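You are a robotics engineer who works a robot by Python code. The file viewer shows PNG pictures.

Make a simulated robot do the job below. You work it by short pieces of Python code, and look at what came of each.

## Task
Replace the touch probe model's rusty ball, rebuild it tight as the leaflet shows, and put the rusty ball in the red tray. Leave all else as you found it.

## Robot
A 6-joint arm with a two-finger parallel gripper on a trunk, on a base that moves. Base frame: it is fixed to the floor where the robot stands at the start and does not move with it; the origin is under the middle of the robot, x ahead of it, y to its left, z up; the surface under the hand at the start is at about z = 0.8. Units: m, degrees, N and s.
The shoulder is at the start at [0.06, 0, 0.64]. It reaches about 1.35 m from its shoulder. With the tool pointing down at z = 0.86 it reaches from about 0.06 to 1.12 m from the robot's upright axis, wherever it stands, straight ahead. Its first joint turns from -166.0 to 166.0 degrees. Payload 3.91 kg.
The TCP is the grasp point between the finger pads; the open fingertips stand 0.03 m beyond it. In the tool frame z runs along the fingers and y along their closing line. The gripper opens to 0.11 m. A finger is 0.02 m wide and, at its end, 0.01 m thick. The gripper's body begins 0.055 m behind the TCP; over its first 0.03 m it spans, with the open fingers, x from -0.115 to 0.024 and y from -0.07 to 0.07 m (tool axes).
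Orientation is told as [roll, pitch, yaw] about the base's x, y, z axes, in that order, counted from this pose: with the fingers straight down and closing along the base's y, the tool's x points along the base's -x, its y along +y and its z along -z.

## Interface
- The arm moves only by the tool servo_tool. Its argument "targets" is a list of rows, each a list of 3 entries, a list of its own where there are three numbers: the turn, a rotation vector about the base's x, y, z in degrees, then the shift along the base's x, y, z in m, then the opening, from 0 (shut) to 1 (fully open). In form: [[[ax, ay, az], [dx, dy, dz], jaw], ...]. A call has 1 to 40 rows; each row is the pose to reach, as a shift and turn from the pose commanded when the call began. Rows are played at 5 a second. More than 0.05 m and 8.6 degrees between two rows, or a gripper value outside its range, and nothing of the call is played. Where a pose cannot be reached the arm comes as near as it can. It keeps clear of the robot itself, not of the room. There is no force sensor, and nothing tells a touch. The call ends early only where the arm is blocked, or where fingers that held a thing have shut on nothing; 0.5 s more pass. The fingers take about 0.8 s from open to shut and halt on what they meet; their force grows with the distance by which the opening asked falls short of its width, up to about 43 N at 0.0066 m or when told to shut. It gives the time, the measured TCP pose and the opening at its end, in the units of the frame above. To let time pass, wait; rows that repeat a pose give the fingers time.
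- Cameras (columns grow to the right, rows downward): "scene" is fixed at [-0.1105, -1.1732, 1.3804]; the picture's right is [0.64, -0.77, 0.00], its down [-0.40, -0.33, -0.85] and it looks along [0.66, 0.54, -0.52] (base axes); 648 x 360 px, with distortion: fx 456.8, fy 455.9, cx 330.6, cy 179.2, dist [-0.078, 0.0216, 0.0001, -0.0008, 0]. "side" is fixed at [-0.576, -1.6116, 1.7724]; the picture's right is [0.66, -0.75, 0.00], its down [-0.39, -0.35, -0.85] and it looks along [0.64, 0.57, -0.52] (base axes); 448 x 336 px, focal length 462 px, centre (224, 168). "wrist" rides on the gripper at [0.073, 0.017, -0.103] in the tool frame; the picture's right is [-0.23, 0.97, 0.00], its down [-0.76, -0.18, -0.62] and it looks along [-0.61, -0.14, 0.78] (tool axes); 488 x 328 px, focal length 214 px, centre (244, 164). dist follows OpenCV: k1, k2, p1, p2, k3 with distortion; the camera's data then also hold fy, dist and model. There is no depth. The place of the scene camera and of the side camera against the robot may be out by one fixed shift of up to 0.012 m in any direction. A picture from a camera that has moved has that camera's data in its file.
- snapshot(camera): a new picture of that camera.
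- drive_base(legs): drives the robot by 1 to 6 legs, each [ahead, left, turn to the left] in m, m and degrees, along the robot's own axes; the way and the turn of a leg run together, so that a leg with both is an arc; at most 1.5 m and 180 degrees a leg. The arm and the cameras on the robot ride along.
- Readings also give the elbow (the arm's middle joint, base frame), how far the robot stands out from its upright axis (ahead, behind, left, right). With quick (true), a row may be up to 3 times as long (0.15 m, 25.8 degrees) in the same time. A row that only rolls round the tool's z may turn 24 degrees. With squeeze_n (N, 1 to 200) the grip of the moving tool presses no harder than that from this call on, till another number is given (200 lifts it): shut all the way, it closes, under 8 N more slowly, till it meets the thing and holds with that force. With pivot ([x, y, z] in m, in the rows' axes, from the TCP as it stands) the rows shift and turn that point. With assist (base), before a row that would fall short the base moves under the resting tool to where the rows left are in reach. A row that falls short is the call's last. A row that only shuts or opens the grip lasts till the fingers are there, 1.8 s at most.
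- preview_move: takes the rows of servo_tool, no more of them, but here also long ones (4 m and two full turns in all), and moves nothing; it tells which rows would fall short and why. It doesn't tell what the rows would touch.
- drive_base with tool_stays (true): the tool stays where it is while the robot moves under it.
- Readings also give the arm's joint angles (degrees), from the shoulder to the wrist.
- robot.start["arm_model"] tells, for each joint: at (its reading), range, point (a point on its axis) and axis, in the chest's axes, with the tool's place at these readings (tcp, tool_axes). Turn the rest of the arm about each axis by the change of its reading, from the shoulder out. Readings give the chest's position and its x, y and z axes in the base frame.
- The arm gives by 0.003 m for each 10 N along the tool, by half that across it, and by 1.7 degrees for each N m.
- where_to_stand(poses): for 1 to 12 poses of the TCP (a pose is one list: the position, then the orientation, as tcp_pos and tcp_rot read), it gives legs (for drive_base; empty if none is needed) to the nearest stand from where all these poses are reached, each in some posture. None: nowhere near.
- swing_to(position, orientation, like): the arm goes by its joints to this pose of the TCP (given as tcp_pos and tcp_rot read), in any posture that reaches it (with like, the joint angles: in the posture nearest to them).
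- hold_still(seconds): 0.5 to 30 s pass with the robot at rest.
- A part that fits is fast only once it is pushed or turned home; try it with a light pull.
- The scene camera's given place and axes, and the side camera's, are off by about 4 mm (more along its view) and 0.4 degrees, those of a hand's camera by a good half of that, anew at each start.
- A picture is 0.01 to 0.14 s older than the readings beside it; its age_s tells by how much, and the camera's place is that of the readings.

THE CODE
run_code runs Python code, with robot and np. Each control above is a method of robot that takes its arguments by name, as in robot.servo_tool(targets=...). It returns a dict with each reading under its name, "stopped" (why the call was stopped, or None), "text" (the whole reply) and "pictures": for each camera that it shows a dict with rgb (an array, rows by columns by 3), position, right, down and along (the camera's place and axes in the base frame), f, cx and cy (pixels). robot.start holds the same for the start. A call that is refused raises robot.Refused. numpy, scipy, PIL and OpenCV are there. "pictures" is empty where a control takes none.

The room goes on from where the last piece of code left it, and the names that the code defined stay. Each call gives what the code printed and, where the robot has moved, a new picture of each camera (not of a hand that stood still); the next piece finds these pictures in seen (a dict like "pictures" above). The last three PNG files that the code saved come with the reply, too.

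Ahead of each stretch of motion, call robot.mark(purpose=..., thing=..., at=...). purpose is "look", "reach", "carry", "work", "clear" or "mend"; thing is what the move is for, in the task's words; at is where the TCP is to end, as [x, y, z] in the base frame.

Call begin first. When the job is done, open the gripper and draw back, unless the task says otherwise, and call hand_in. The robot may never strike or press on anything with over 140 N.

Request:
begin()

```text
The code runs in /workdir/runs/start0.
time: 0.0
tcp_pos: [0.3844, -0.454, 1.012]
tcp_rot: [0.1, 0.1, 0.0]
opening: 0.11
joint angles: [54.6, -3.9, 0.0, 100.3, 0.0, 83.6, -54.6]
elbow: [0.0643, -0.0052, 1.2331]
robot x, y, heading: [0.0007, 0.0001, 0.0]
stands out: [0.506, 0.305, 0.305, 0.524]
chest position: [0.0606, -0.001, 0.6395]
chest axes: [[1.0, 0.0, -0.002], [0.0, 1.0, 0.0014], [0.002, -0.0014, 1.0]]
at 0 s; pictures: scene, wrist, side
```

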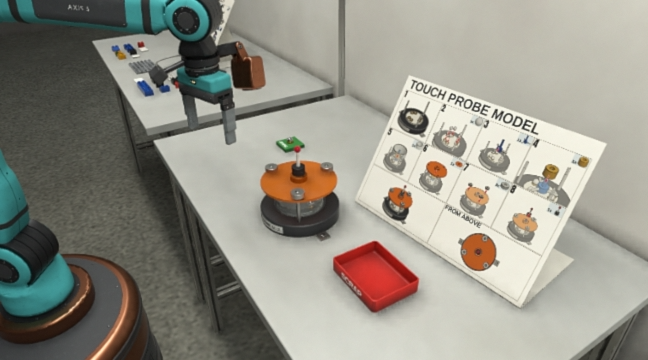

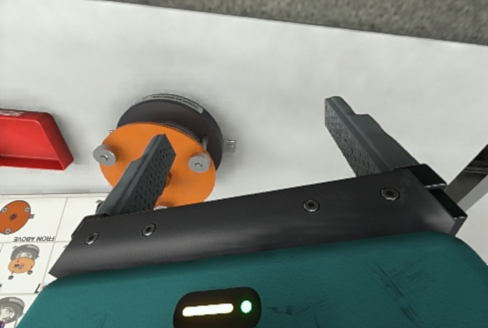

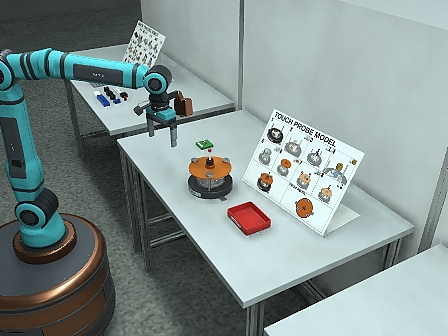

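```python
from PIL import Image
import cv2
print(robot.start.keys())
print(robot.start['arm_model'])
for k,p in robot.start['pictures'].items():
    print(k,{a:b for a,b in p.items() if a!='rgb'})
def crop(p,box,s,name):
    im=Image.fromarray(p['rgb'] if isinstance(p,dict) else p).crop(box)
    im=im.resize((im.width*s,im.height*s),Image.LANCZOS); im.save(name)
P=robot.start['pictures']
crop(P['scene'],(350,65,620,315),5,'a.png')
crop(P['scene'],(245,125,355,250),8,'b.png')
crop(P['wrist'],(0,80,250,328),4,'c.png')
```

```text
dict_keys(['stopped', 'text', 'time', 'tcp_pos', 'tcp_rot', 'opening', 'joint angles', 'elbow', 'robot x, y, heading', 'stands out', 'chest position', 'chest axes', 'pictures', 'arm_model'])
{'at': [54.59, -3.91, 0.0, 100.28, 0.03, 83.58, -54.6], 'range': [[-164.0, 164.0], [-84.0, 118.0], [0.0, 0.0], [2.0, 147.0], [-164.0, 164.0], [-115.0, 115.0], [-172.0, 172.0]], 'point': [[-0.001, 0.0007, -0.1494], [-0.0013, 0.0009, 0.0006], [-0.0086, 0.011, 0.178], [0.0009, -0.0029, 0.5952], [0.1046, -0.1489, 0.6221], [0.319, -0.4504, 0.5817], [0.3192, -0.4505, 0.5117]], 'axis': [[0.002, -0.0014, -1.0], [0.8151, 0.5794, 0.0008], [0.0, 0.0, 0.0], [0.8151, 0.5794, 0.0008], [0.576, -0.8102, -0.1088], [0.8151, 0.5793, 0.0012], [0.0028, -0.0018, -1.0]], 'slides': [False, False, False, False, False, False, False], 'tcp': [0.3196, -0.4508, 0.3767], 'tool_axes': [[-1.0, -0.0001, -0.0028], [-0.0001, 1.0, -0.0018], [0.0028, -0.0018, -1.0]]}
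scene {'position': array([-0.1105, -1.1732,  1.3804]), 'right': array([ 0.6351, -0.7725,  0.    ]), 'down': array([-0.4022, -0.3307, -0.8537]), 'along': array([ 0.6595,  0.5422, -0.5207]), 'f': 456.8, 'cx': 330.6, 'cy': 179.2, 'fy': 455.9, 'dist': array([-0.078 ,  0.0216,  0.0001, -0.0008,  0.    ]), 'model': 'radial', 'age_s': 0.071}
wrist {'position': array([ 0.3116, -0.4367,  1.1157]), 'right': array([0.2272, 0.9739, 0.0022]), 'down': array([ 0.7621, -0.1792,  0.6222]), 'along': array([ 0.6063, -0.1396, -0.7829]), 'f': 213.9, 'cx': 244.0, 'cy': 164.0, 'age_s': 0.032}
side {'position': array([-0.576 , -1.6116,  1.7724]), 'right': array([ 0.6627, -0.7489,  0.    ]), 'down': array([-0.3908, -0.3458, -0.8531]), 'along': array([ 0.6389,  0.5653, -0.5218]), 'f': 461.6, 'cx': 224.0, 'cy': 168.0, 'age_s': 0.061}
at 0 s; pictures: a.png, b.png, c.png
```

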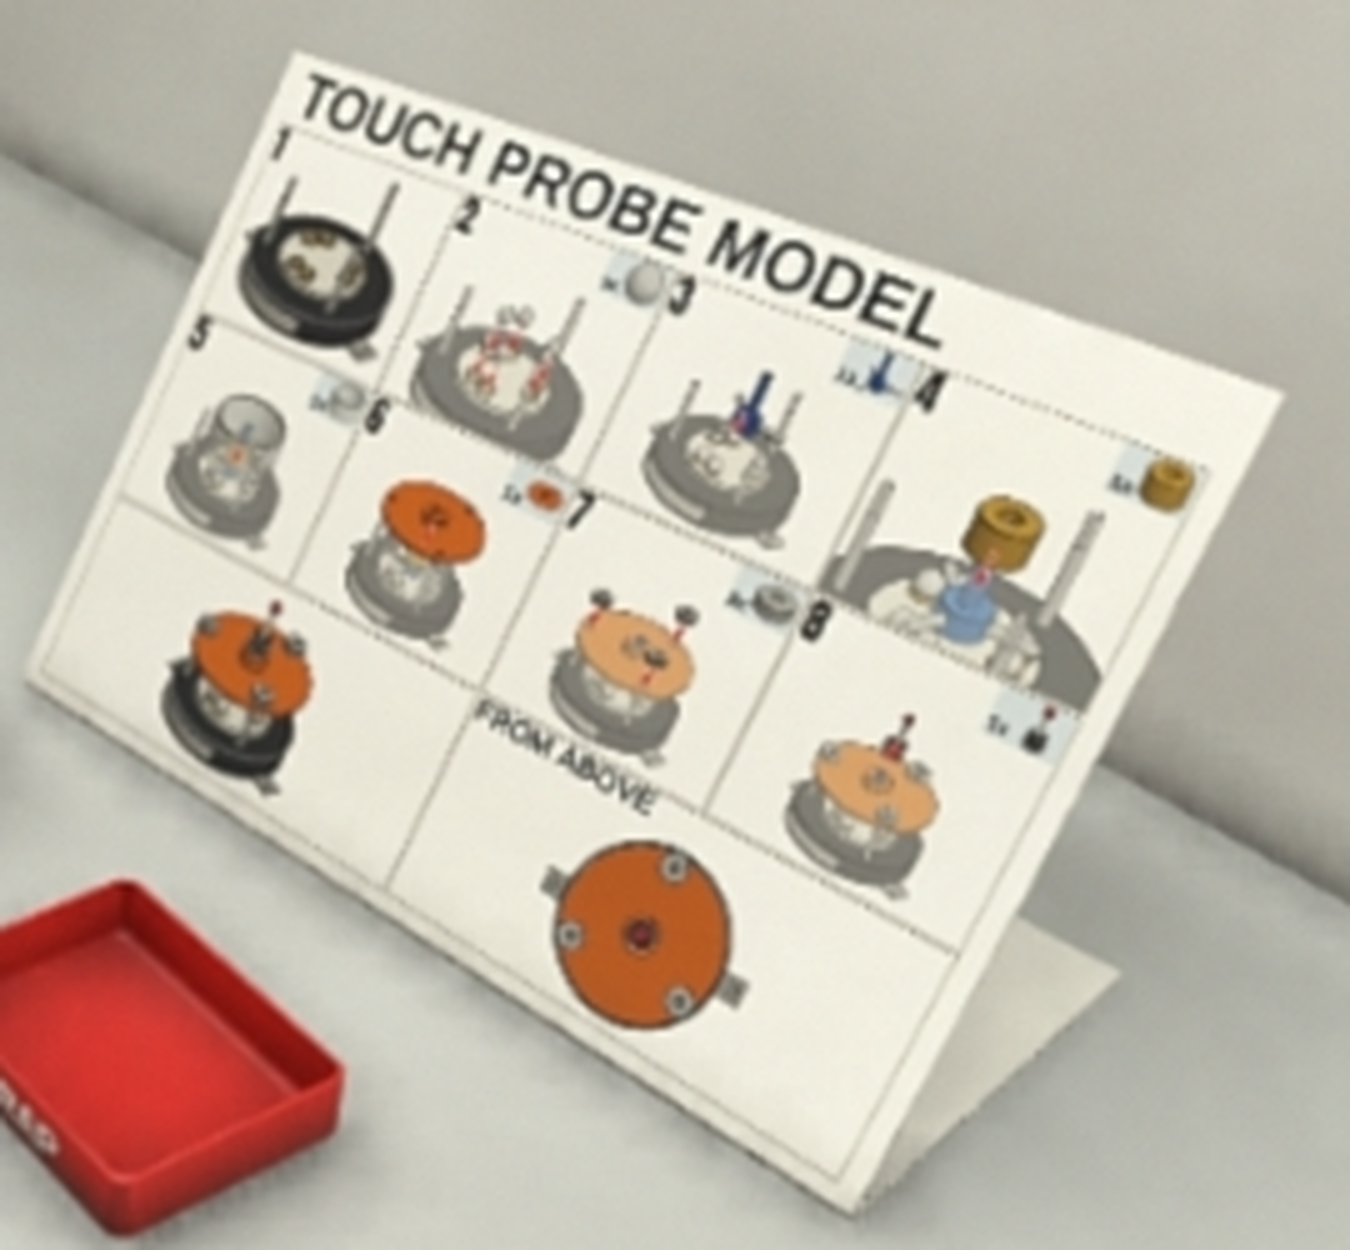

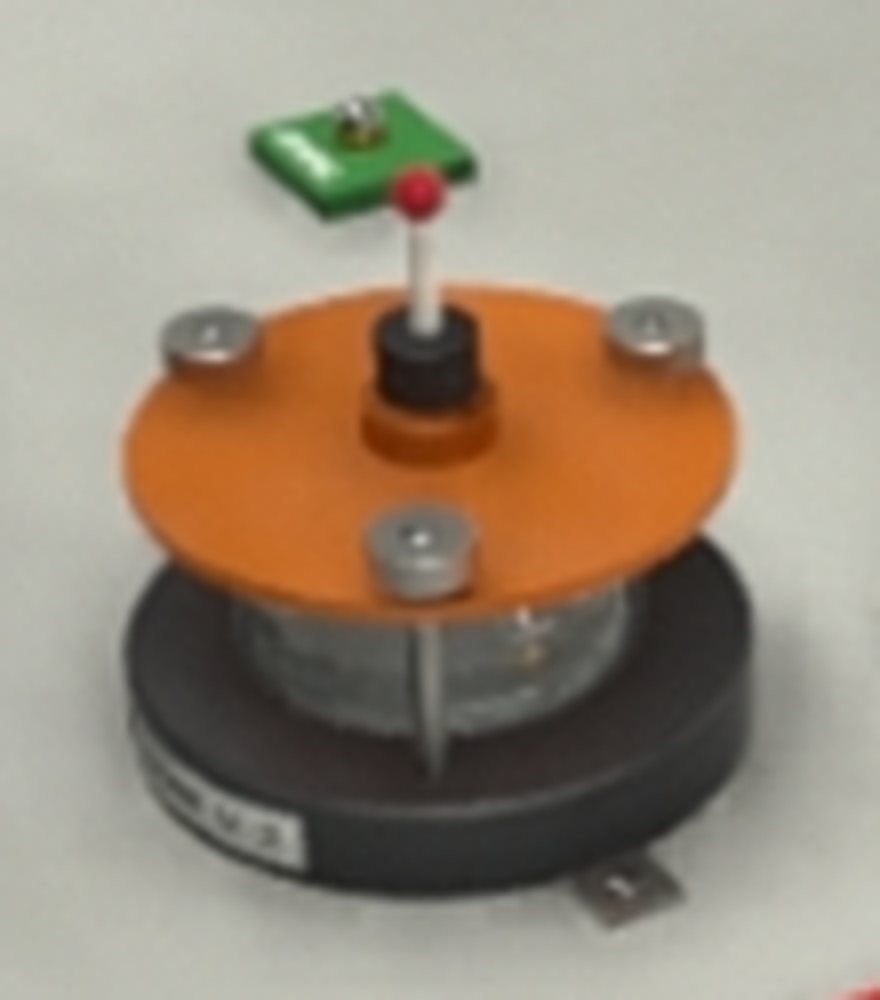

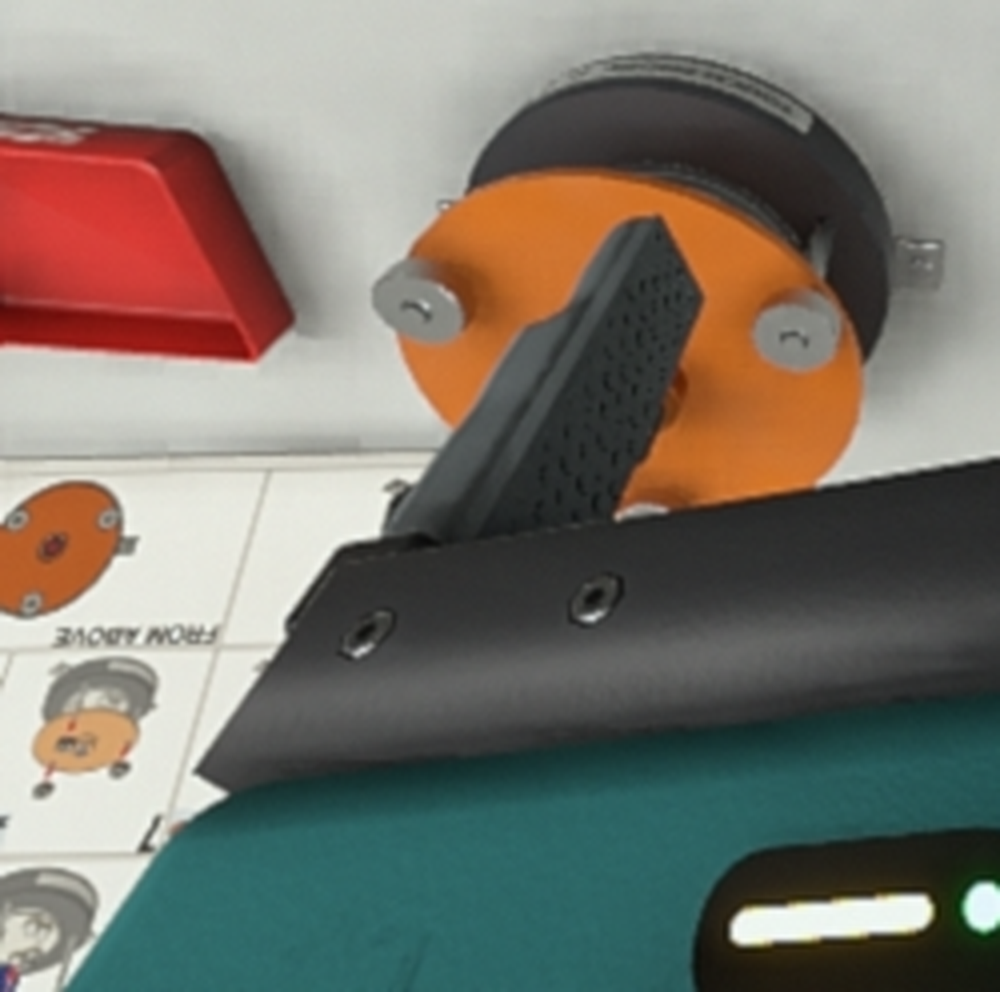

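```python
def snap(c,n=1):
    ps=[robot.snapshot(camera=c)['pictures'][c] for i in range(n)]
    p=dict(ps[-1]); p['rgb']=np.mean([q['rgb'].astype(float) for q in ps],0).round().astype(np.uint8)
    return p
a=snap('scene');b=snap('scene')
print(np.abs(a['rgb'].astype(int)-b['rgb']).mean())
S0=snap('scene',8); D0=snap('side',8); W0=snap('wrist',8)
src=np.float32([[350+297/5,65+50/5],[350+1285/5,65+393/5],[350+853/5,65+1215/5],[350+22/5,65+680/5]])-0.5
dst=np.float32([[0,0],[1600,0],[1600,1150],[0,1150]])
H=cv2.getPerspectiveTransform(src,dst)
Image.fromarray(cv2.warpPerspective(S0['rgb'],H,(1600,1150),flags=cv2.INTER_LANCZOS4)).save('a.png')
crop(D0,(135,80,285,240),7,'b.png')
crop(S0,(150,20,360,250),5,'c.png')
print(robot.snapshot(camera='side')['time'] if 'time' in robot.snapshot(camera='side') else None)
```

```text
0.8172639460448102
None
at 0 s; pictures: a.png, b.png, c.png
```

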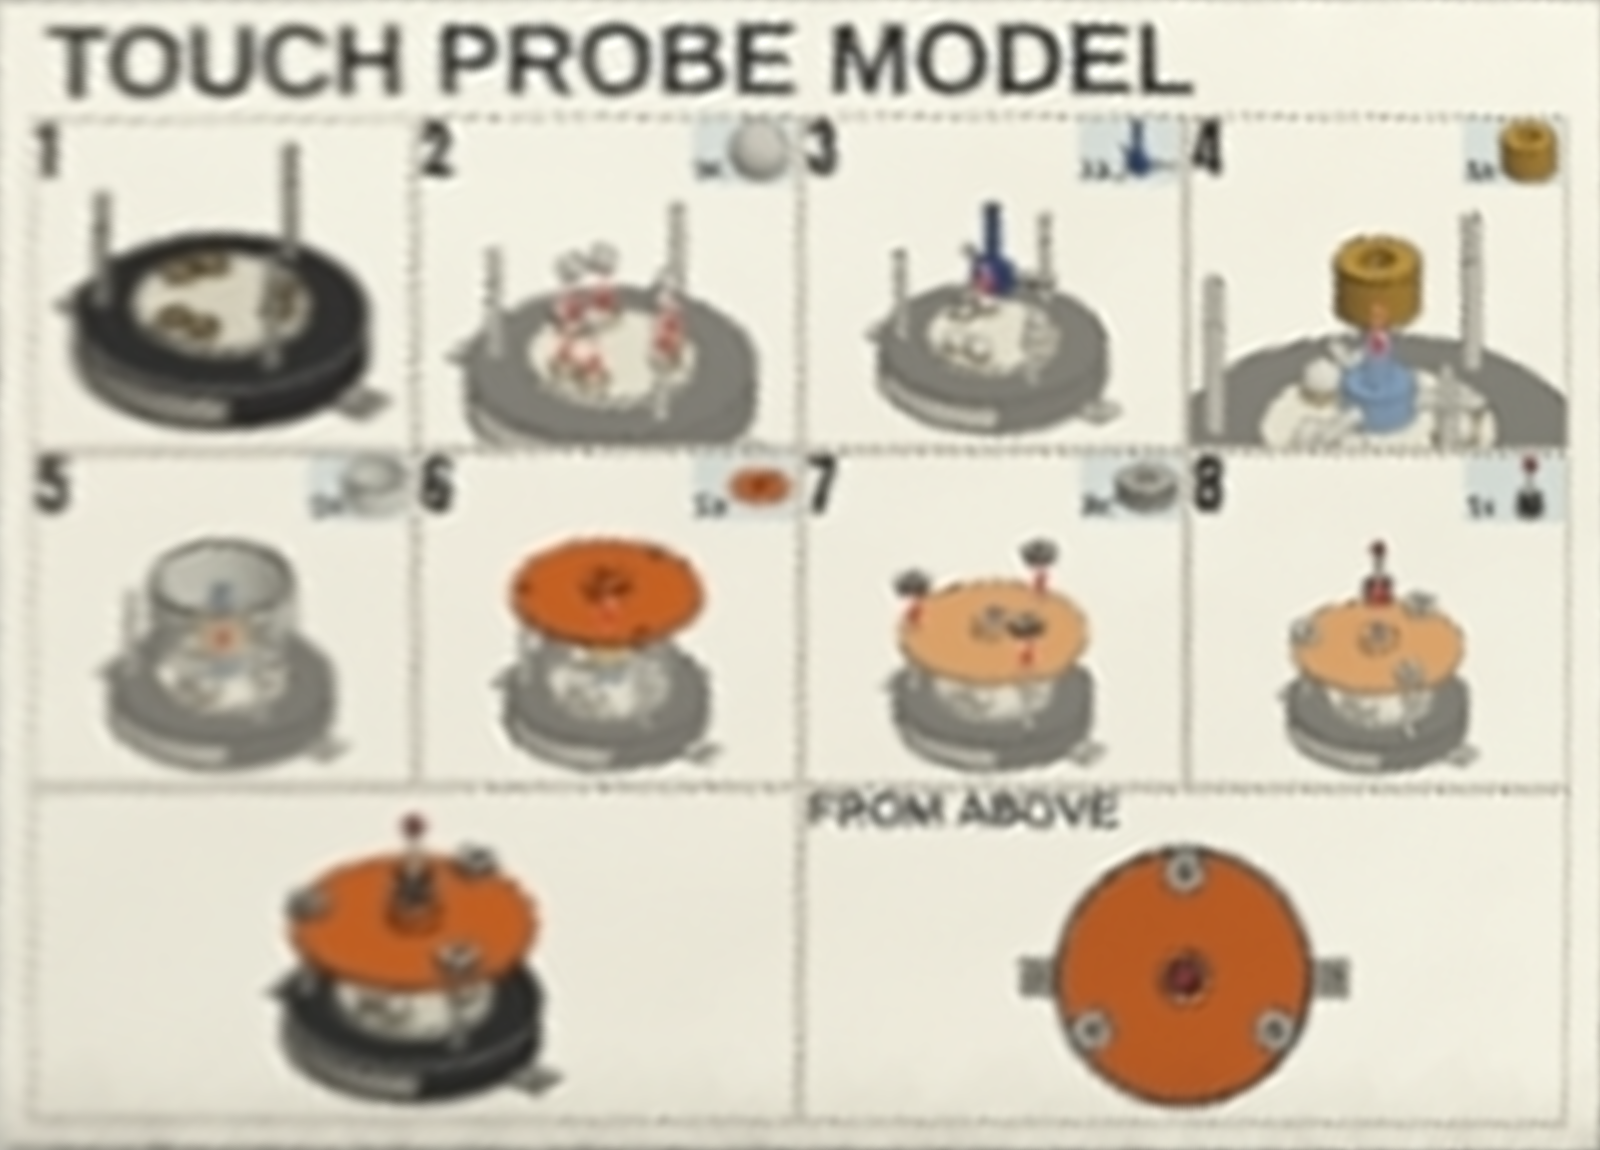

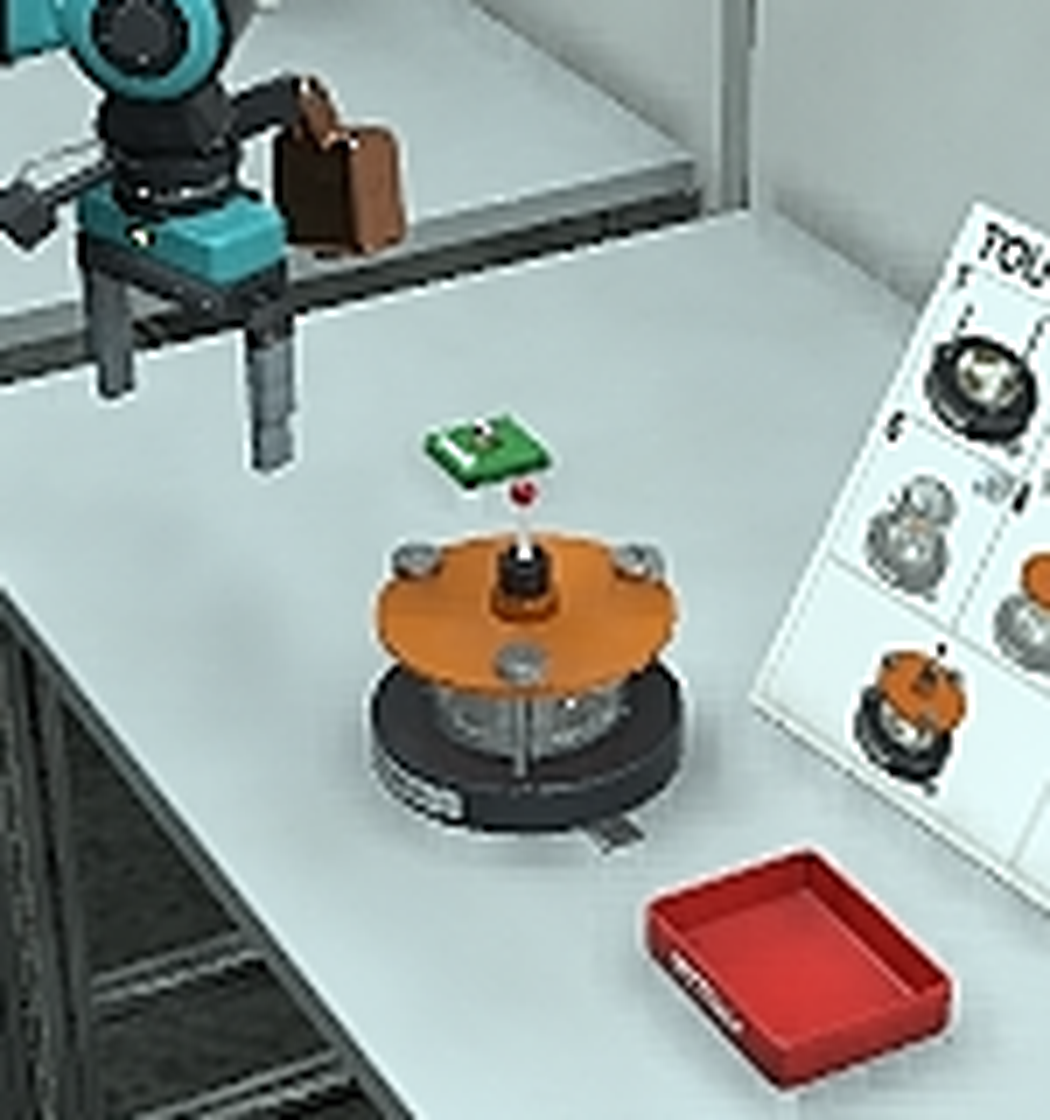

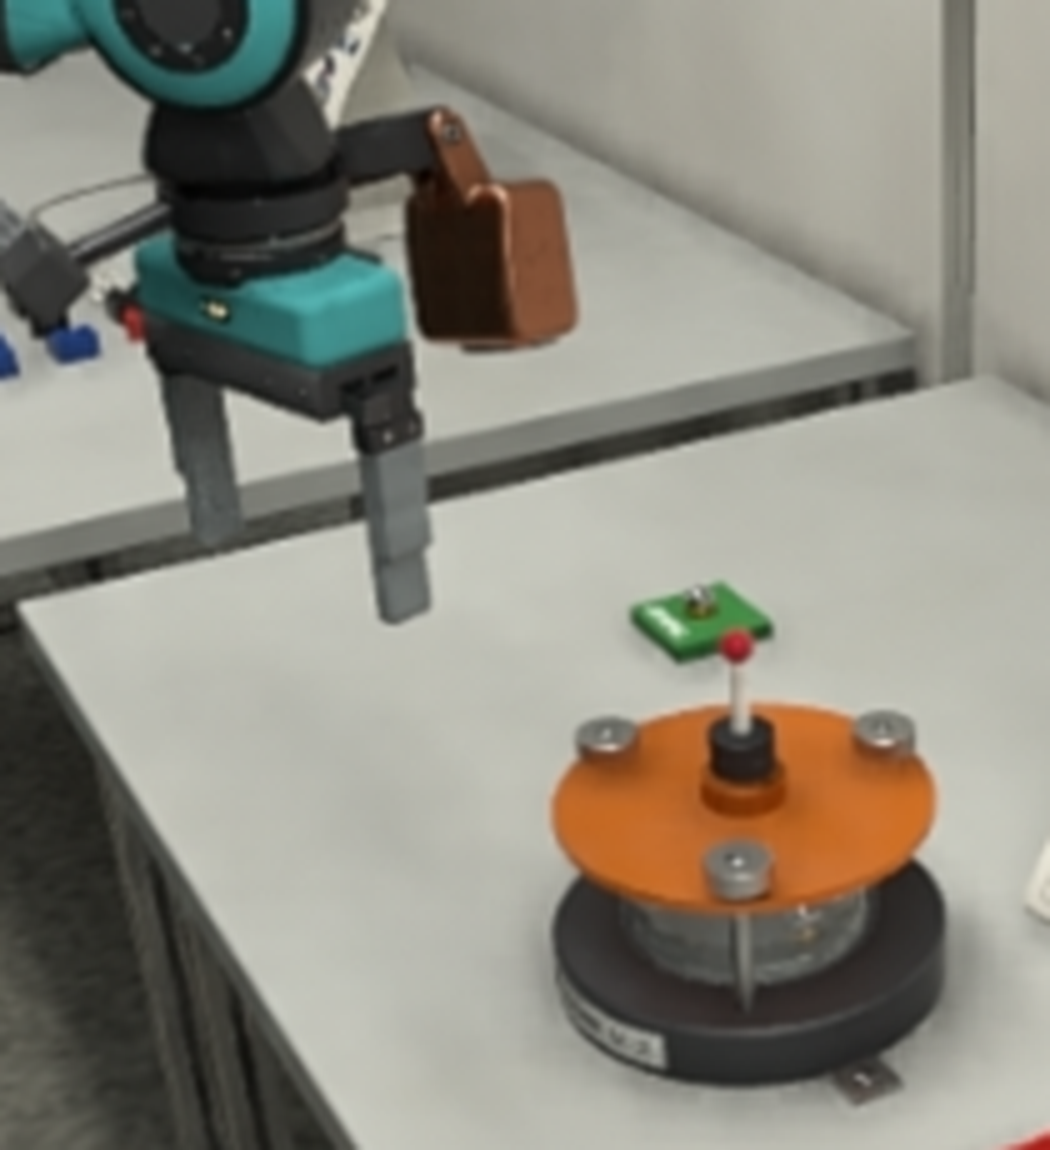

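```python
from scipy.spatial.transform import Rotation as Rot
from scipy.optimize import least_squares
def ray(p,uv):
    x=(uv[0]-p['cx'])/p['f']; y=(uv[1]-p['cy'])/p.get('fy',p['f'])
    if 'dist' in p:
        x,y=cv2.undistortPoints(np.array([[[x,y]]],float),np.eye(3),np.array(p['dist'],float))[0,0]
    d=np.array(p['along'])+x*np.array(p['right'])+y*np.array(p['down'])
    return np.array(p['position'],float),d/np.linalg.norm(d)
def proj(p,X):
    X=np.atleast_2d(X)-p['position']
    z=X@p['along']; x=X@p['right']/z; y=X@p['down']/z
    if 'dist' in p:
        k1,k2,p1,p2,k3=p['dist']; r2=x*x+y*y; g=1+k1*r2+k2*r2**2+k3*r2**3
        x,y=x*g+2*p1*x*y+p2*(r2+2*x*x), y*g+p1*(r2+2*y*y)+2*p2*x*y
    return np.stack([p['cx']+p['f']*x,p['cy']+p.get('fy',p['f'])*y],1)
def onz(p,uv,z):
    o,d=ray(p,uv); return o+d*(z-o[2])/d[2]
def tri(obs):
    A=np.zeros((3,3));b=np.zeros(3)
    for p,uv in obs:
        o,d=ray(p,uv); M=np.eye(3)-np.outer(d,d); A+=M;b+=M@o
    X=np.linalg.solve(A,b)
    return X,[np.round(proj(p,X)[0]-uv,1) for p,uv in obs]
np.set_printoptions(precision=4,suppress=True)
sb=lambda u,v:(245+u/8,125+v/8)
wc=lambda u,v:(u/4,80+v/4)
db=lambda u,v:(135+u/7,80+v/7)
print('A',tri([(S0,sb(210,335)),(W0,wc(795,340))]))
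print('C',tri([(S0,sb(420,537)),(W0,wc(415,312))]))
print('tray corner',tri([(S0,(350+125/5,65+880/5)),(W0,wc(255,360))]))
for z in (0.89,0.9,0.91):
    q=[onz(S0,sb(*u),z) for u in [(210,335),(655,322),(420,537)]]
    print(z,q,np.mean(q,0))
print('tab',onz(S0,sb(625,888),0.802),onz(W0,wc(922,262),0.802))
print('spare',onz(S0,sb(360,115),0.82))
for u in [(154,141),(348,95),(292,358),(647,285),(355,201),(521,308),(574,259),(333,258),(375,241),(419,280),(375,302)]:
    print(u,onz(S0,u,0.8))
Image.fromarray(W0['rgb']).resize((1464,984),Image.LANCZOS).save('a.png')
```

```text
A (array([ 0.4684, -0.5341,  0.8936]), [array([ 0.8, -0.9]), array([ 0.1, -2. ])])
C (array([ 0.4291, -0.6477,  0.895 ]), [array([ 0.8, -0.9]), array([ 0. , -1.8])])
tray corner (array([ 0.476 , -0.8032,  0.8229]), [array([ 0.6, -0.8]), array([ 0. , -1.1])])
0.89 [array([ 0.4688, -0.531 ,  0.89  ]), array([ 0.5505, -0.6193,  0.89  ]), array([ 0.4313, -0.6433,  0.89  ])] [ 0.4835 -0.5979  0.89  ]
0.9 [array([ 0.457 , -0.5441,  0.9   ]), array([ 0.537 , -0.6306,  0.9   ]), array([ 0.4203, -0.6541,  0.9   ])] [ 0.4714 -0.6096  0.9   ]
0.91 [array([ 0.4452, -0.5572,  0.91  ]), array([ 0.5235, -0.6419,  0.91  ]), array([ 0.4092, -0.6649,  0.91  ])] [ 0.4593 -0.6213  0.91  ]
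tab [ 0.4418 -0.6996  0.802 ] [ 0.5088 -0.5063  0.802 ]
spare [ 0.6913 -0.3693  0.82  ]
(154, 141) [ 0.466  -0.0441  0.8   ]
(348, 95) [ 1.1033 -0.2545  0.8   ]
(292, 358) [ 0.1904 -0.8512  0.8   ]
(647, 285) [ 0.7044 -1.2489  0.8   ]
(355, 201) [ 0.5863 -0.6718  0.8   ]
(521, 308) [ 0.5055 -1.0837  0.8   ]
(574, 259) [ 0.6943 -1.1208  0.8   ]
(333, 258) [ 0.4044 -0.7558  0.8   ]
(375, 241) [ 0.4973 -0.7885  0.8   ]
(419, 280) [ 0.456  -0.9135  0.8   ]
(375, 302) [ 0.3623 -0.8823  0.8   ]
at 0 s; pictures: a.png
```

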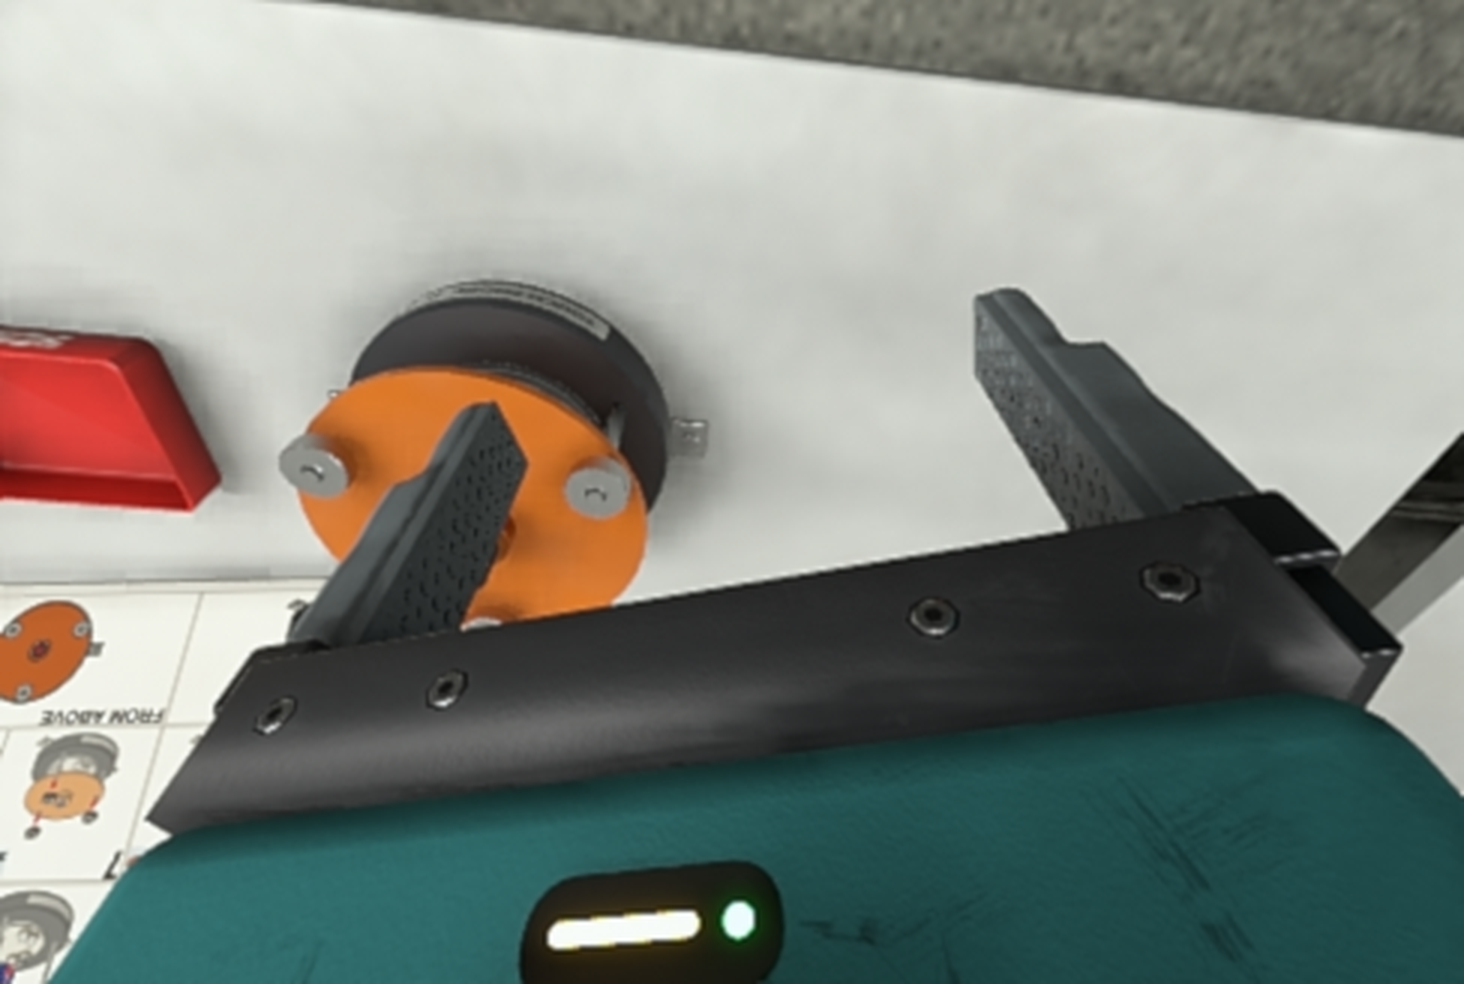

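```python
def zon(p,uv,xy):
    o,d=ray(p,uv); t=(np.array(xy)-o[:2])@d[:2]/(d[:2]@d[:2]); return o+t*d
q=[onz(S0,sb(*u),0.894) for u in [(210,335),(655,322),(420,537)]]; c=np.mean(q,0)[:2]; print(c,[np.linalg.norm(k[:2]-c) for k in q])
for n,u in dict(ruby=(418,195),rubytop=(418,168),knobtop=(425,332),knobbot=(428,382),bosstop=(429,398),lid=(430,428),basetop=(438,628)).items(): print(n,zon(S0,sb(*u),c))
# leaflet pose
def res(x):
    a=np.array([x[0],x[1],0.8]); r=np.array([np.sin(x[2]),-np.cos(x[2]),0]); n=np.array([np.cos(x[2]),np.sin(x[2]),0]); up=n*np.sin(x[3])+np.array([0,0,np.cos(x[3])])
    global LP
    LP=np.array([a+up*x[5],a+up*x[5]+r*x[4],a+r*x[4],a]); return (proj(S0,LP)-(src+0.5)).ravel()
s=least_squares(res,[0.586,-0.67,-0.2,0.5,0.42,0.3]); res(s.x); print(s.x,s.fun,LP)
def Rtool(rpy): return Rot.from_euler('xyz',rpy,degrees=True).as_matrix()@np.diag([-1,1,-1])
r=robot.start; Rt=Rtool(r['tcp_rot']); 
print(Rt.T@(W0['position']-r['tcp_pos']),Rt.T@W0['right'],Rt.T@W0['down'],Rt.T@W0['along'])
tips=np.array([[sx*0.01,sy*0.055,0.03] for sy in(-1,1) for sx in (1,-1)])
print(proj(W0,tips@Rt.T+r['tcp_pos'])*3)
print((proj(S0,tips@Rt.T+r['tcp_pos'])-[150,20])*5)
crop(W0,(90,120,190,225),10,'a.png'); crop(W0,(310,85,450,190),10,'b.png')
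```

```text
[ 0.4787 -0.6026] [np.float64(0.06791632725451283), np.float64(0.06973448780364508), np.float64(0.06864123236651634)]
ruby [ 0.4782 -0.6021  0.9524]
rubytop [ 0.4784 -0.6023  0.9601]
knobtop [ 0.4785 -0.6023  0.9126]
knobbot [ 0.4786 -0.6025  0.8975]
bosstop [ 0.4787 -0.6025  0.8927]
lid [ 0.4786 -0.6025  0.8835]
basetop [ 0.4785 -0.6024  0.82  ]
[ 0.5854 -0.6709 -0.1925  0.5192  0.42    0.3031] [-0.0192  0.0089  0.0269  0.0008 -0.0228 -0.0155  0.0128  0.0096] [[ 0.733  -0.6996  1.0632]
 [ 0.6527 -1.1119  1.0632]
 [ 0.505  -1.0831  0.8   ]
 [ 0.5854 -0.6709  0.8   ]]
[ 0.073   0.0175 -0.1035] [-0.2272  0.9739 -0.0009] [-0.761  -0.1781 -0.6238] [-0.6077 -0.141   0.7816]
[[495.2425 397.6734]
 [530.3491 463.8069]
 [968.993  295.4957]
 [969.231  376.7937]]
[[376.9882 605.482 ]
 [416.5645 587.982 ]
 [208.2663 530.7947]
 [247.4138 515.3871]]
at 0 s; pictures: a.png, b.png
```

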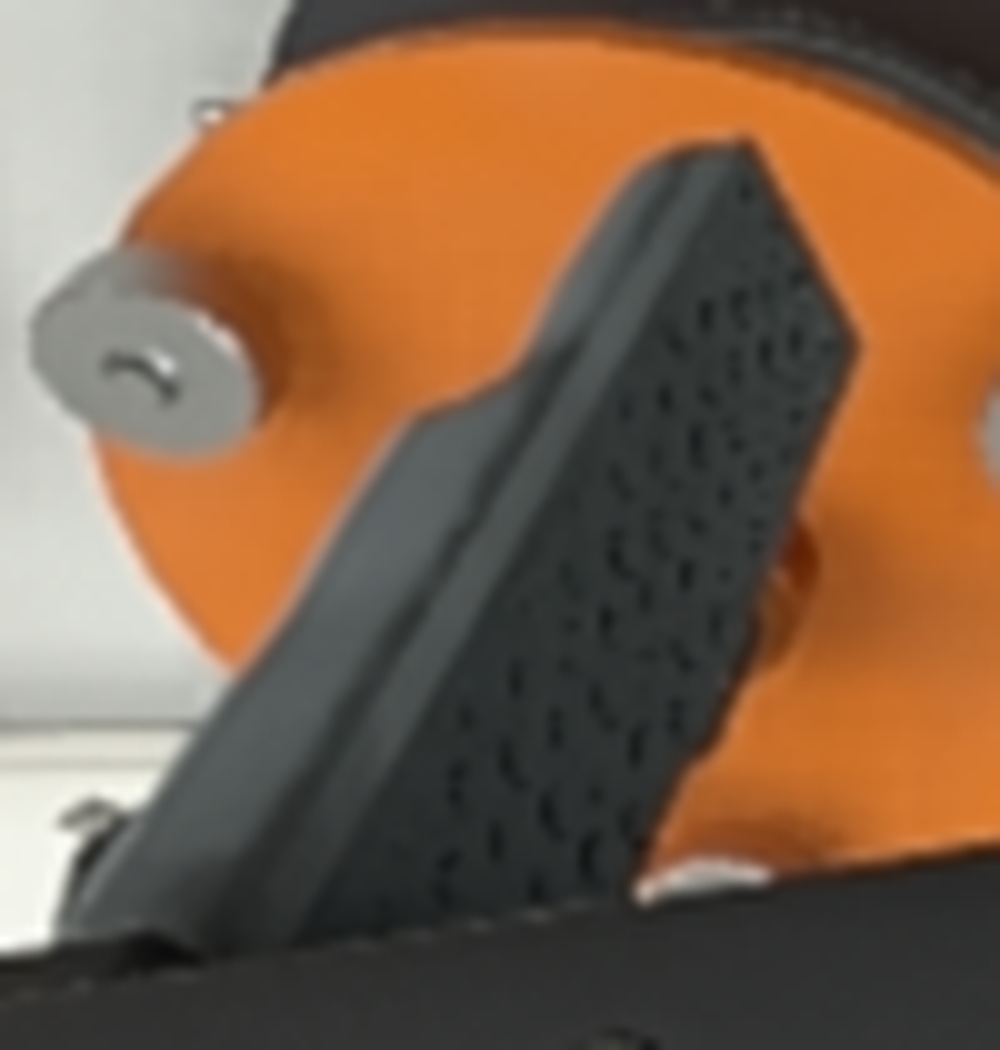

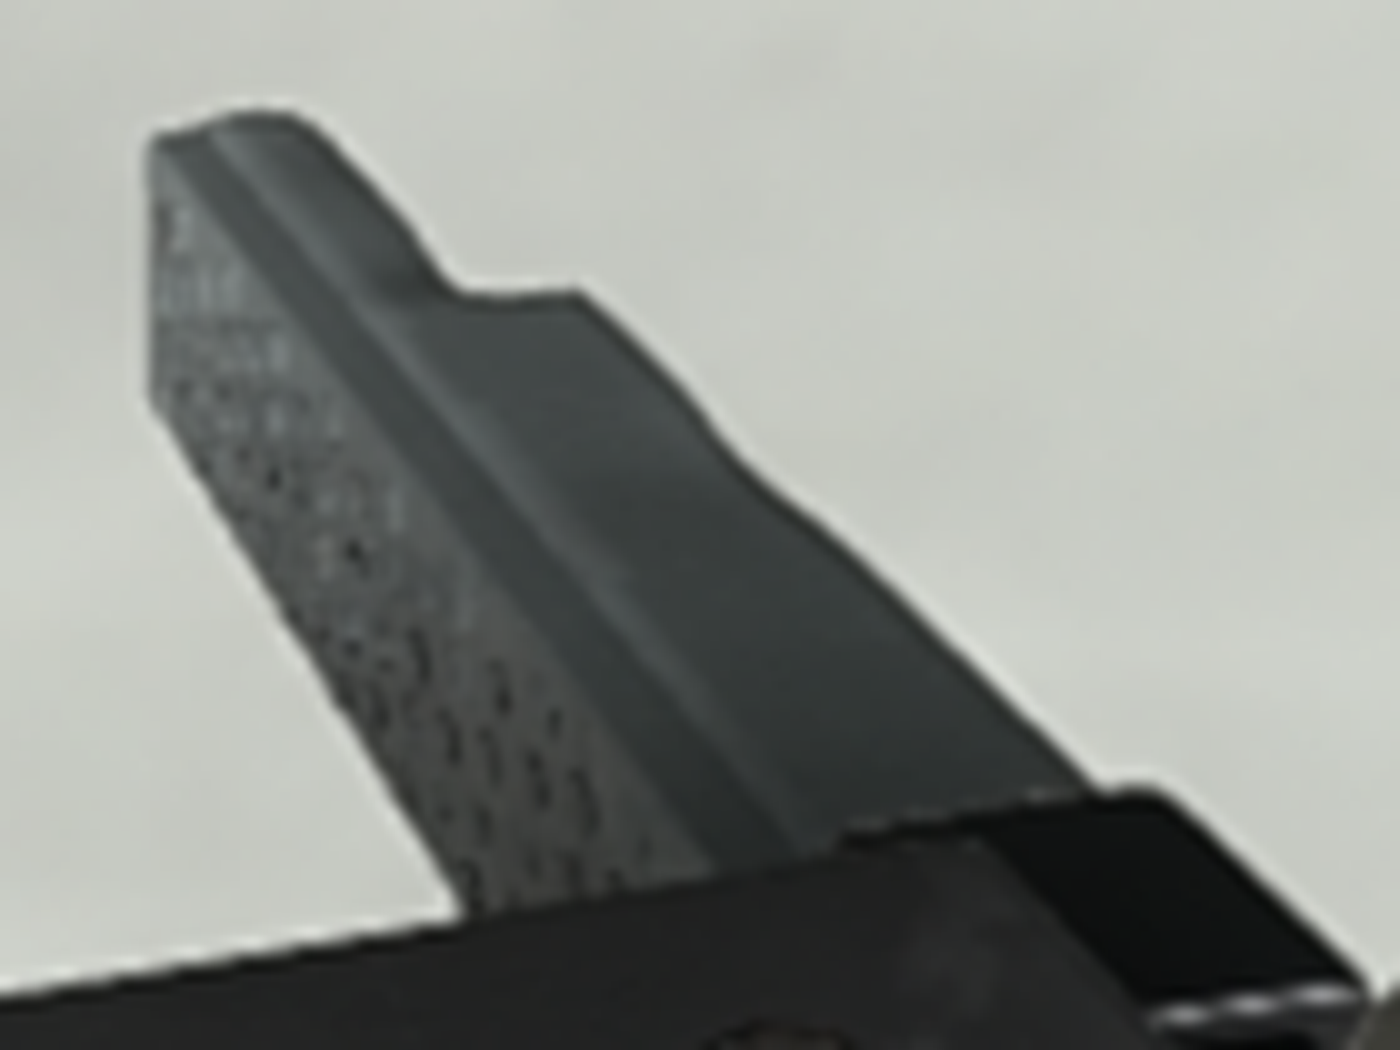

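```python
CMD=dict(p=np.array(robot.start['tcp_pos'],float),R=Rot.from_euler('xyz',robot.start['tcp_rot'],degrees=True),yaw=0.0,w=0.11)
LOG=[]
def rows_of(states):
    rows=[]
    for s in states:
        Rn=Rot.from_euler('xyz',[TILT[0],TILT[1],0],degrees=True)*Rot.from_euler('z',s[3],degrees=True)
        rv=(Rn*CMD['R'].inv()).as_rotvec(degrees=True)
        rows.append([[float(v) for v in rv],[float(v) for v in (np.array(s[:3])-CMD['p'])],float(np.clip(s[4]/0.11,0,1))])
    return rows,Rn
TILT=[0.0,0.0]
def cur(): return np.array([*CMD['p'],CMD['yaw'],CMD['w']])
def play(states,**kw):
    global last
    states=list(states)
    while states:
        ch,states=states[:40],states[40:]
        rows,Rn=rows_of(ch)
        r=robot.servo_tool(targets=rows,**kw); last=r
        s=ch[-1]; CMD.update(p=np.array(s[:3],float),R=Rn,yaw=float(s[3]),w=float(s[4]))
        LOG.append((cur(),r['tcp_pos'],r['tcp_rot'],r['opening'],r['joint angles']))
        print('t',r['time'],'cmd',cur(),'err mm',np.round((np.array(r['tcp_pos'])-CMD['p'])*1000,1),'rot',r['tcp_rot'],'open',r['opening'],'j6',r['joint angles'][-1])
        if r['stopped']:
            print('STOPPED',r['text']); raise RuntimeError('stopped')
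    return r
def plan(wps,v=0.04,wv=8.0,rad=0.03,acc=0.014,vend=None):
    # wps: [x,y,z,yaw,width]; rounded corners, eased speed; v in m per row
    P=[cur()]+[np.array(w,float) for w in wps]
    L=lambda d: max(np.linalg.norm(d[:3]),abs(d[3])*v/wv,abs(d[4])*0.3,1e-9)
    pts=[P[0]]
    for i in range(1,len(P)-1):
        a,b=P[i-1]-P[i],P[i+1]-P[i]; ri=rad[i-1] if hasattr(rad,'__len__') else rad
        A=P[i]+a*min(ri/L(a),0.5); B=P[i]+b*min(ri/L(b),0.5)
        pts+=[(1-t)**2*A+2*t*(1-t)*P[i]+t*t*B for t in np.linspace(0,1,12)]
    pts.append(P[-1]); pts=np.array(pts)
    s=np.r_[0,np.cumsum([L(d) for d in np.diff(pts,axis=0)])]; S=s[-1]
    g=np.linspace(0,S,2001); m=(g[1:]+g[:-1])/2
    vel=np.minimum(v,np.minimum(np.sqrt(2*acc*m),np.sqrt(2*(vend or acc)*(S-m))))
    T=np.r_[0,np.cumsum(np.diff(g)/vel)]; n=max(1,int(np.ceil(T[-1])))
    si=np.interp(np.linspace(0,T[-1],n+1)[1:],T,g)
    return np.stack([np.interp(si,s,pts[:,k]) for k in range(5)],1)
def go(*wps,sq=None,**kw):
    return play(plan(wps,**kw),**({'squeeze_n':sq} if sq else {}))
def grip(w,sq=None):
    s=cur(); s[4]=w; return play([s],**({'squeeze_n':sq} if sq else {}))
V={}
def keep(name,n=4):
    w=snap('wrist',n); w['tcp']=np.array(last['tcp_pos']); w['rot']=np.array(last['tcp_rot']); w['open']=last['opening']; w['cmd']=cur()
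    V[name]=dict(w=w,s=snap('scene',n),d=snap('side',n)); return V[name]
W0.update(tcp=np.array(robot.start['tcp_pos']),rot=np.array(robot.start['tcp_rot']),open=0.11,cmd=cur()); V['0']=dict(w=W0,s=S0,d=D0)
robot.mark(purpose='reach',thing='stylus of the touch probe model',at=[0.4787,-0.6026,0.93])
go([0.4787,-0.6026,1.01,-45,0.07],[0.4787,-0.6026,0.985,-45,0.06],rad=0.015)
print(last['text'])
v=keep('1'); crop(v['w'],(0,0,488,328),3,'a.png'); crop(v['s'],(230,40,400,250),5,'b.png')
```

```text
t 3.1 cmd [  0.4787  -0.6026   0.985  -45.       0.06  ] err mm [-2.8 -0.8  3. ] rot [-0.2, 0.1, -44.9] open 0.0599 j6 -10.4
time: 3.1
tcp_pos: [0.4759, -0.6034, 0.988]
tcp_rot: [-0.2, 0.1, -44.9]
opening: 0.0599
joint angles: [55.4, 13.1, 0.0, 82.9, -0.1, 83.8, -10.4]
elbow: [0.1595, -0.1495, 1.2059]
joints allow a turn about the tool's z of: [180.0, -160.0]
robot x, y, heading: [0.0007, 0.0001, 0.0]
stands out: [0.583, 0.305, 0.305, 0.724]
chest position: [0.0617, -0.0021, 0.6394]
chest axes: [[1.0, 0.0, -0.0027], [0.0, 1.0, 0.0026], [0.0027, -0.0026, 1.0]]
at 3 s; pictures: scene, wrist, side, a.png, b.png
```

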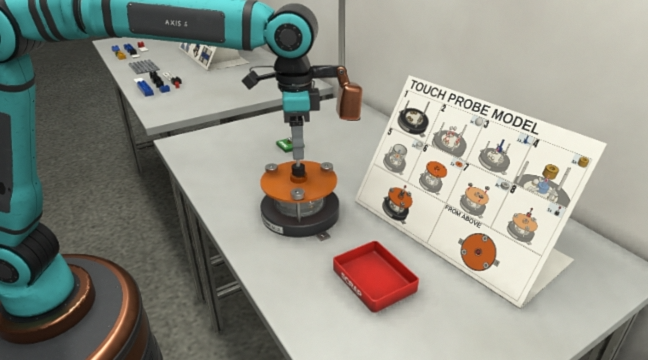

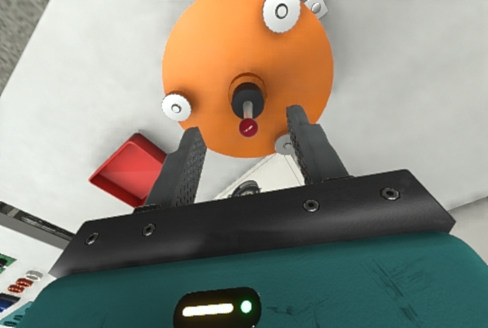

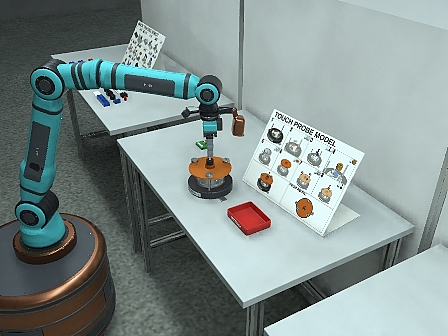

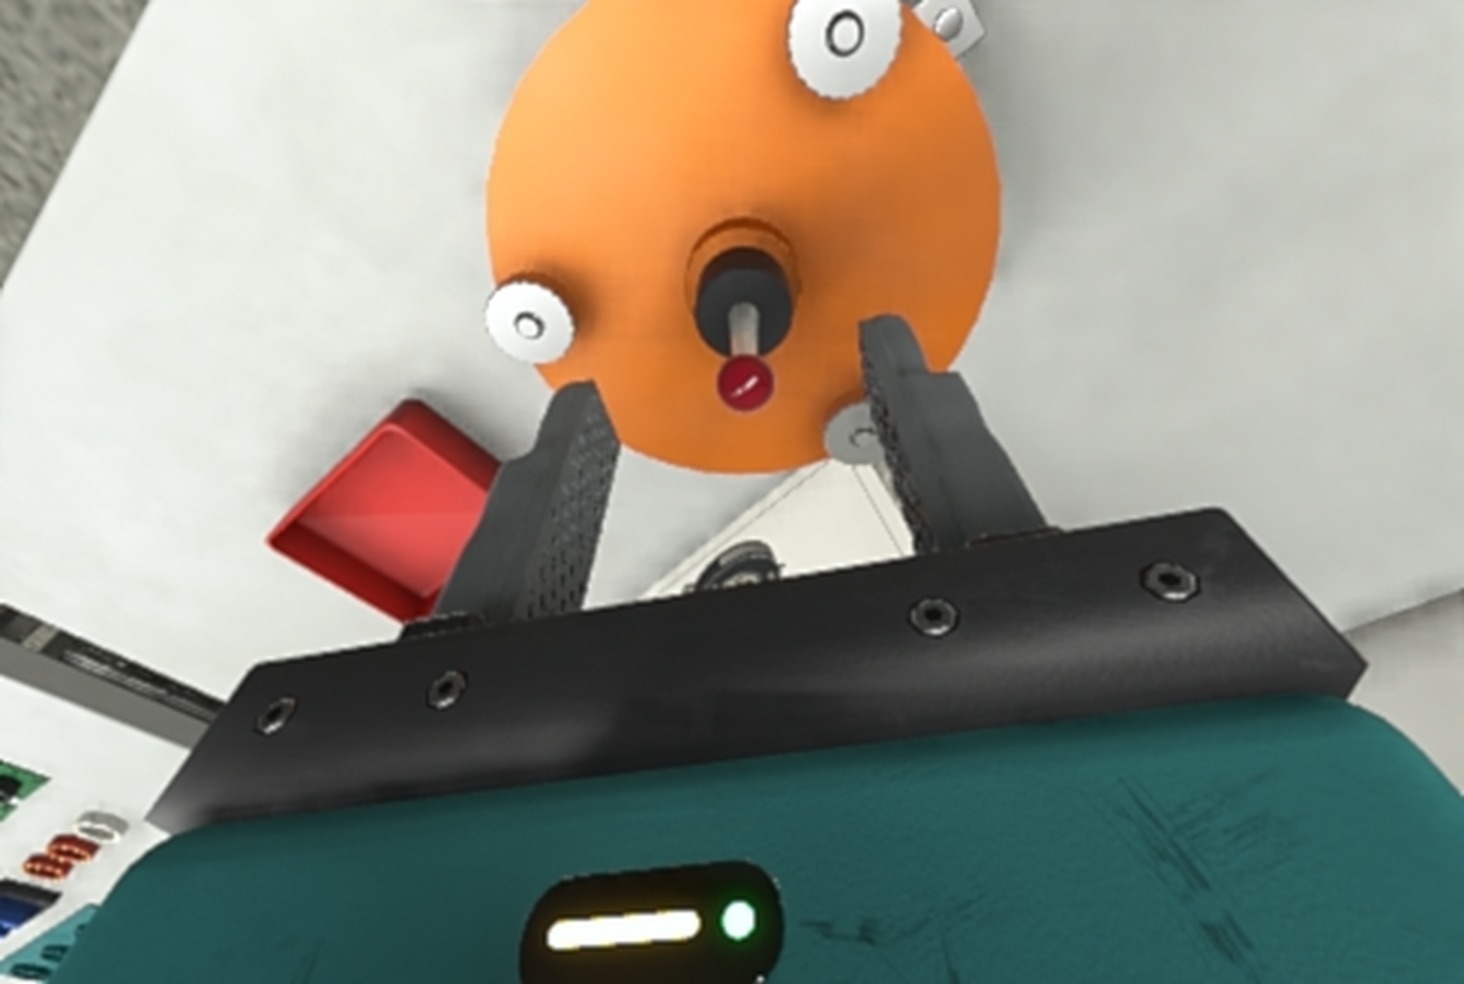

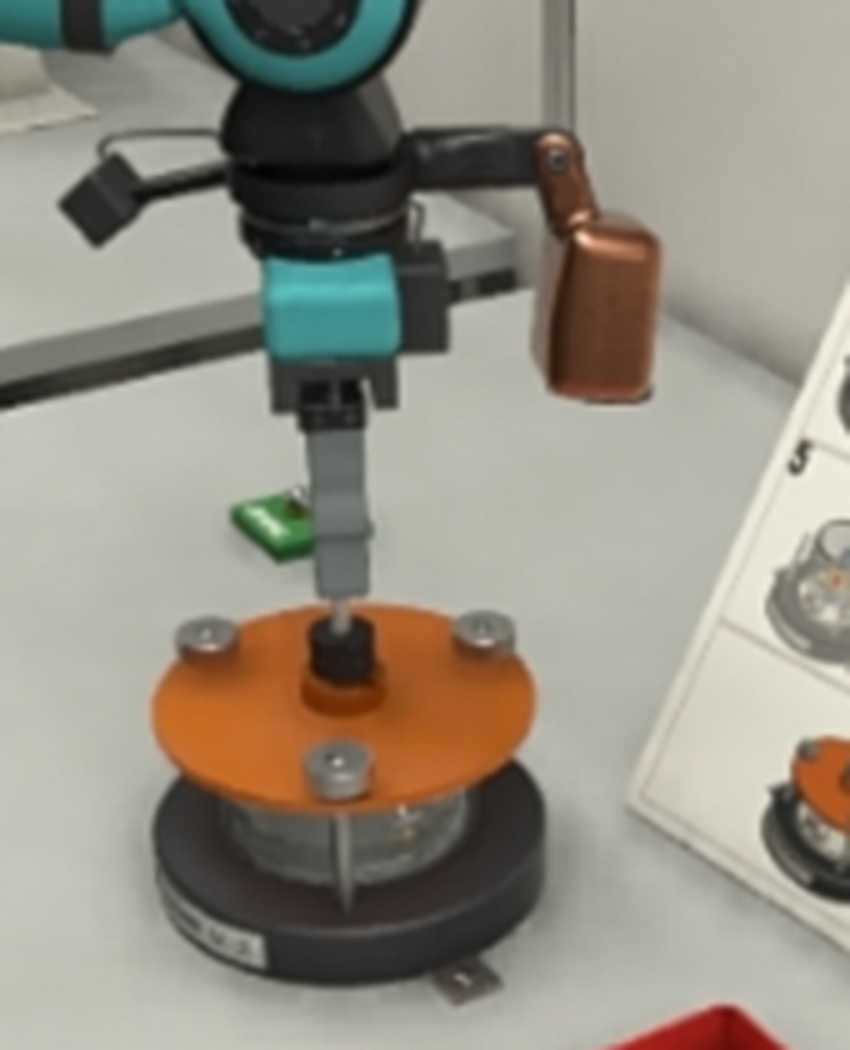

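```python
def multi(items,name,s=12):
    ims=[]
    for p,(x,y,w,h) in items:
        im=Image.fromarray(p['rgb']).crop((x,y,x+w,y+h)).resize((w*s,h*s),Image.BICUBIC); ims.append(im)
    W=sum(i.width for i in ims); Hh=max(i.height for i in ims); o=Image.new('RGB',(W,Hh)); x=0
    for i in ims: o.paste(i,(x,0)); x+=i.width
    o.save(name)
w=V['1']['w']
crop(w,(150,60,320,170),9,'a.png')
multi([(w,(260,0,70,40)),(W0,(215,130,30,30))],'b.png',15)
crop(V['1']['s'],(255,120,345,215),12,'c.png')
print(robot.snapshot(camera='wrist')['text'])
print(w['position'],w['tcp'],Rtool(w['rot']).T@(w['position']-w['tcp']))
```

```text
taken
[ 0.4373 -0.538   1.0901] [ 0.4759 -0.6034  0.988 ] [ 0.0737  0.0187 -0.102 ]
at 3 s; pictures: a.png, b.png, c.png
```

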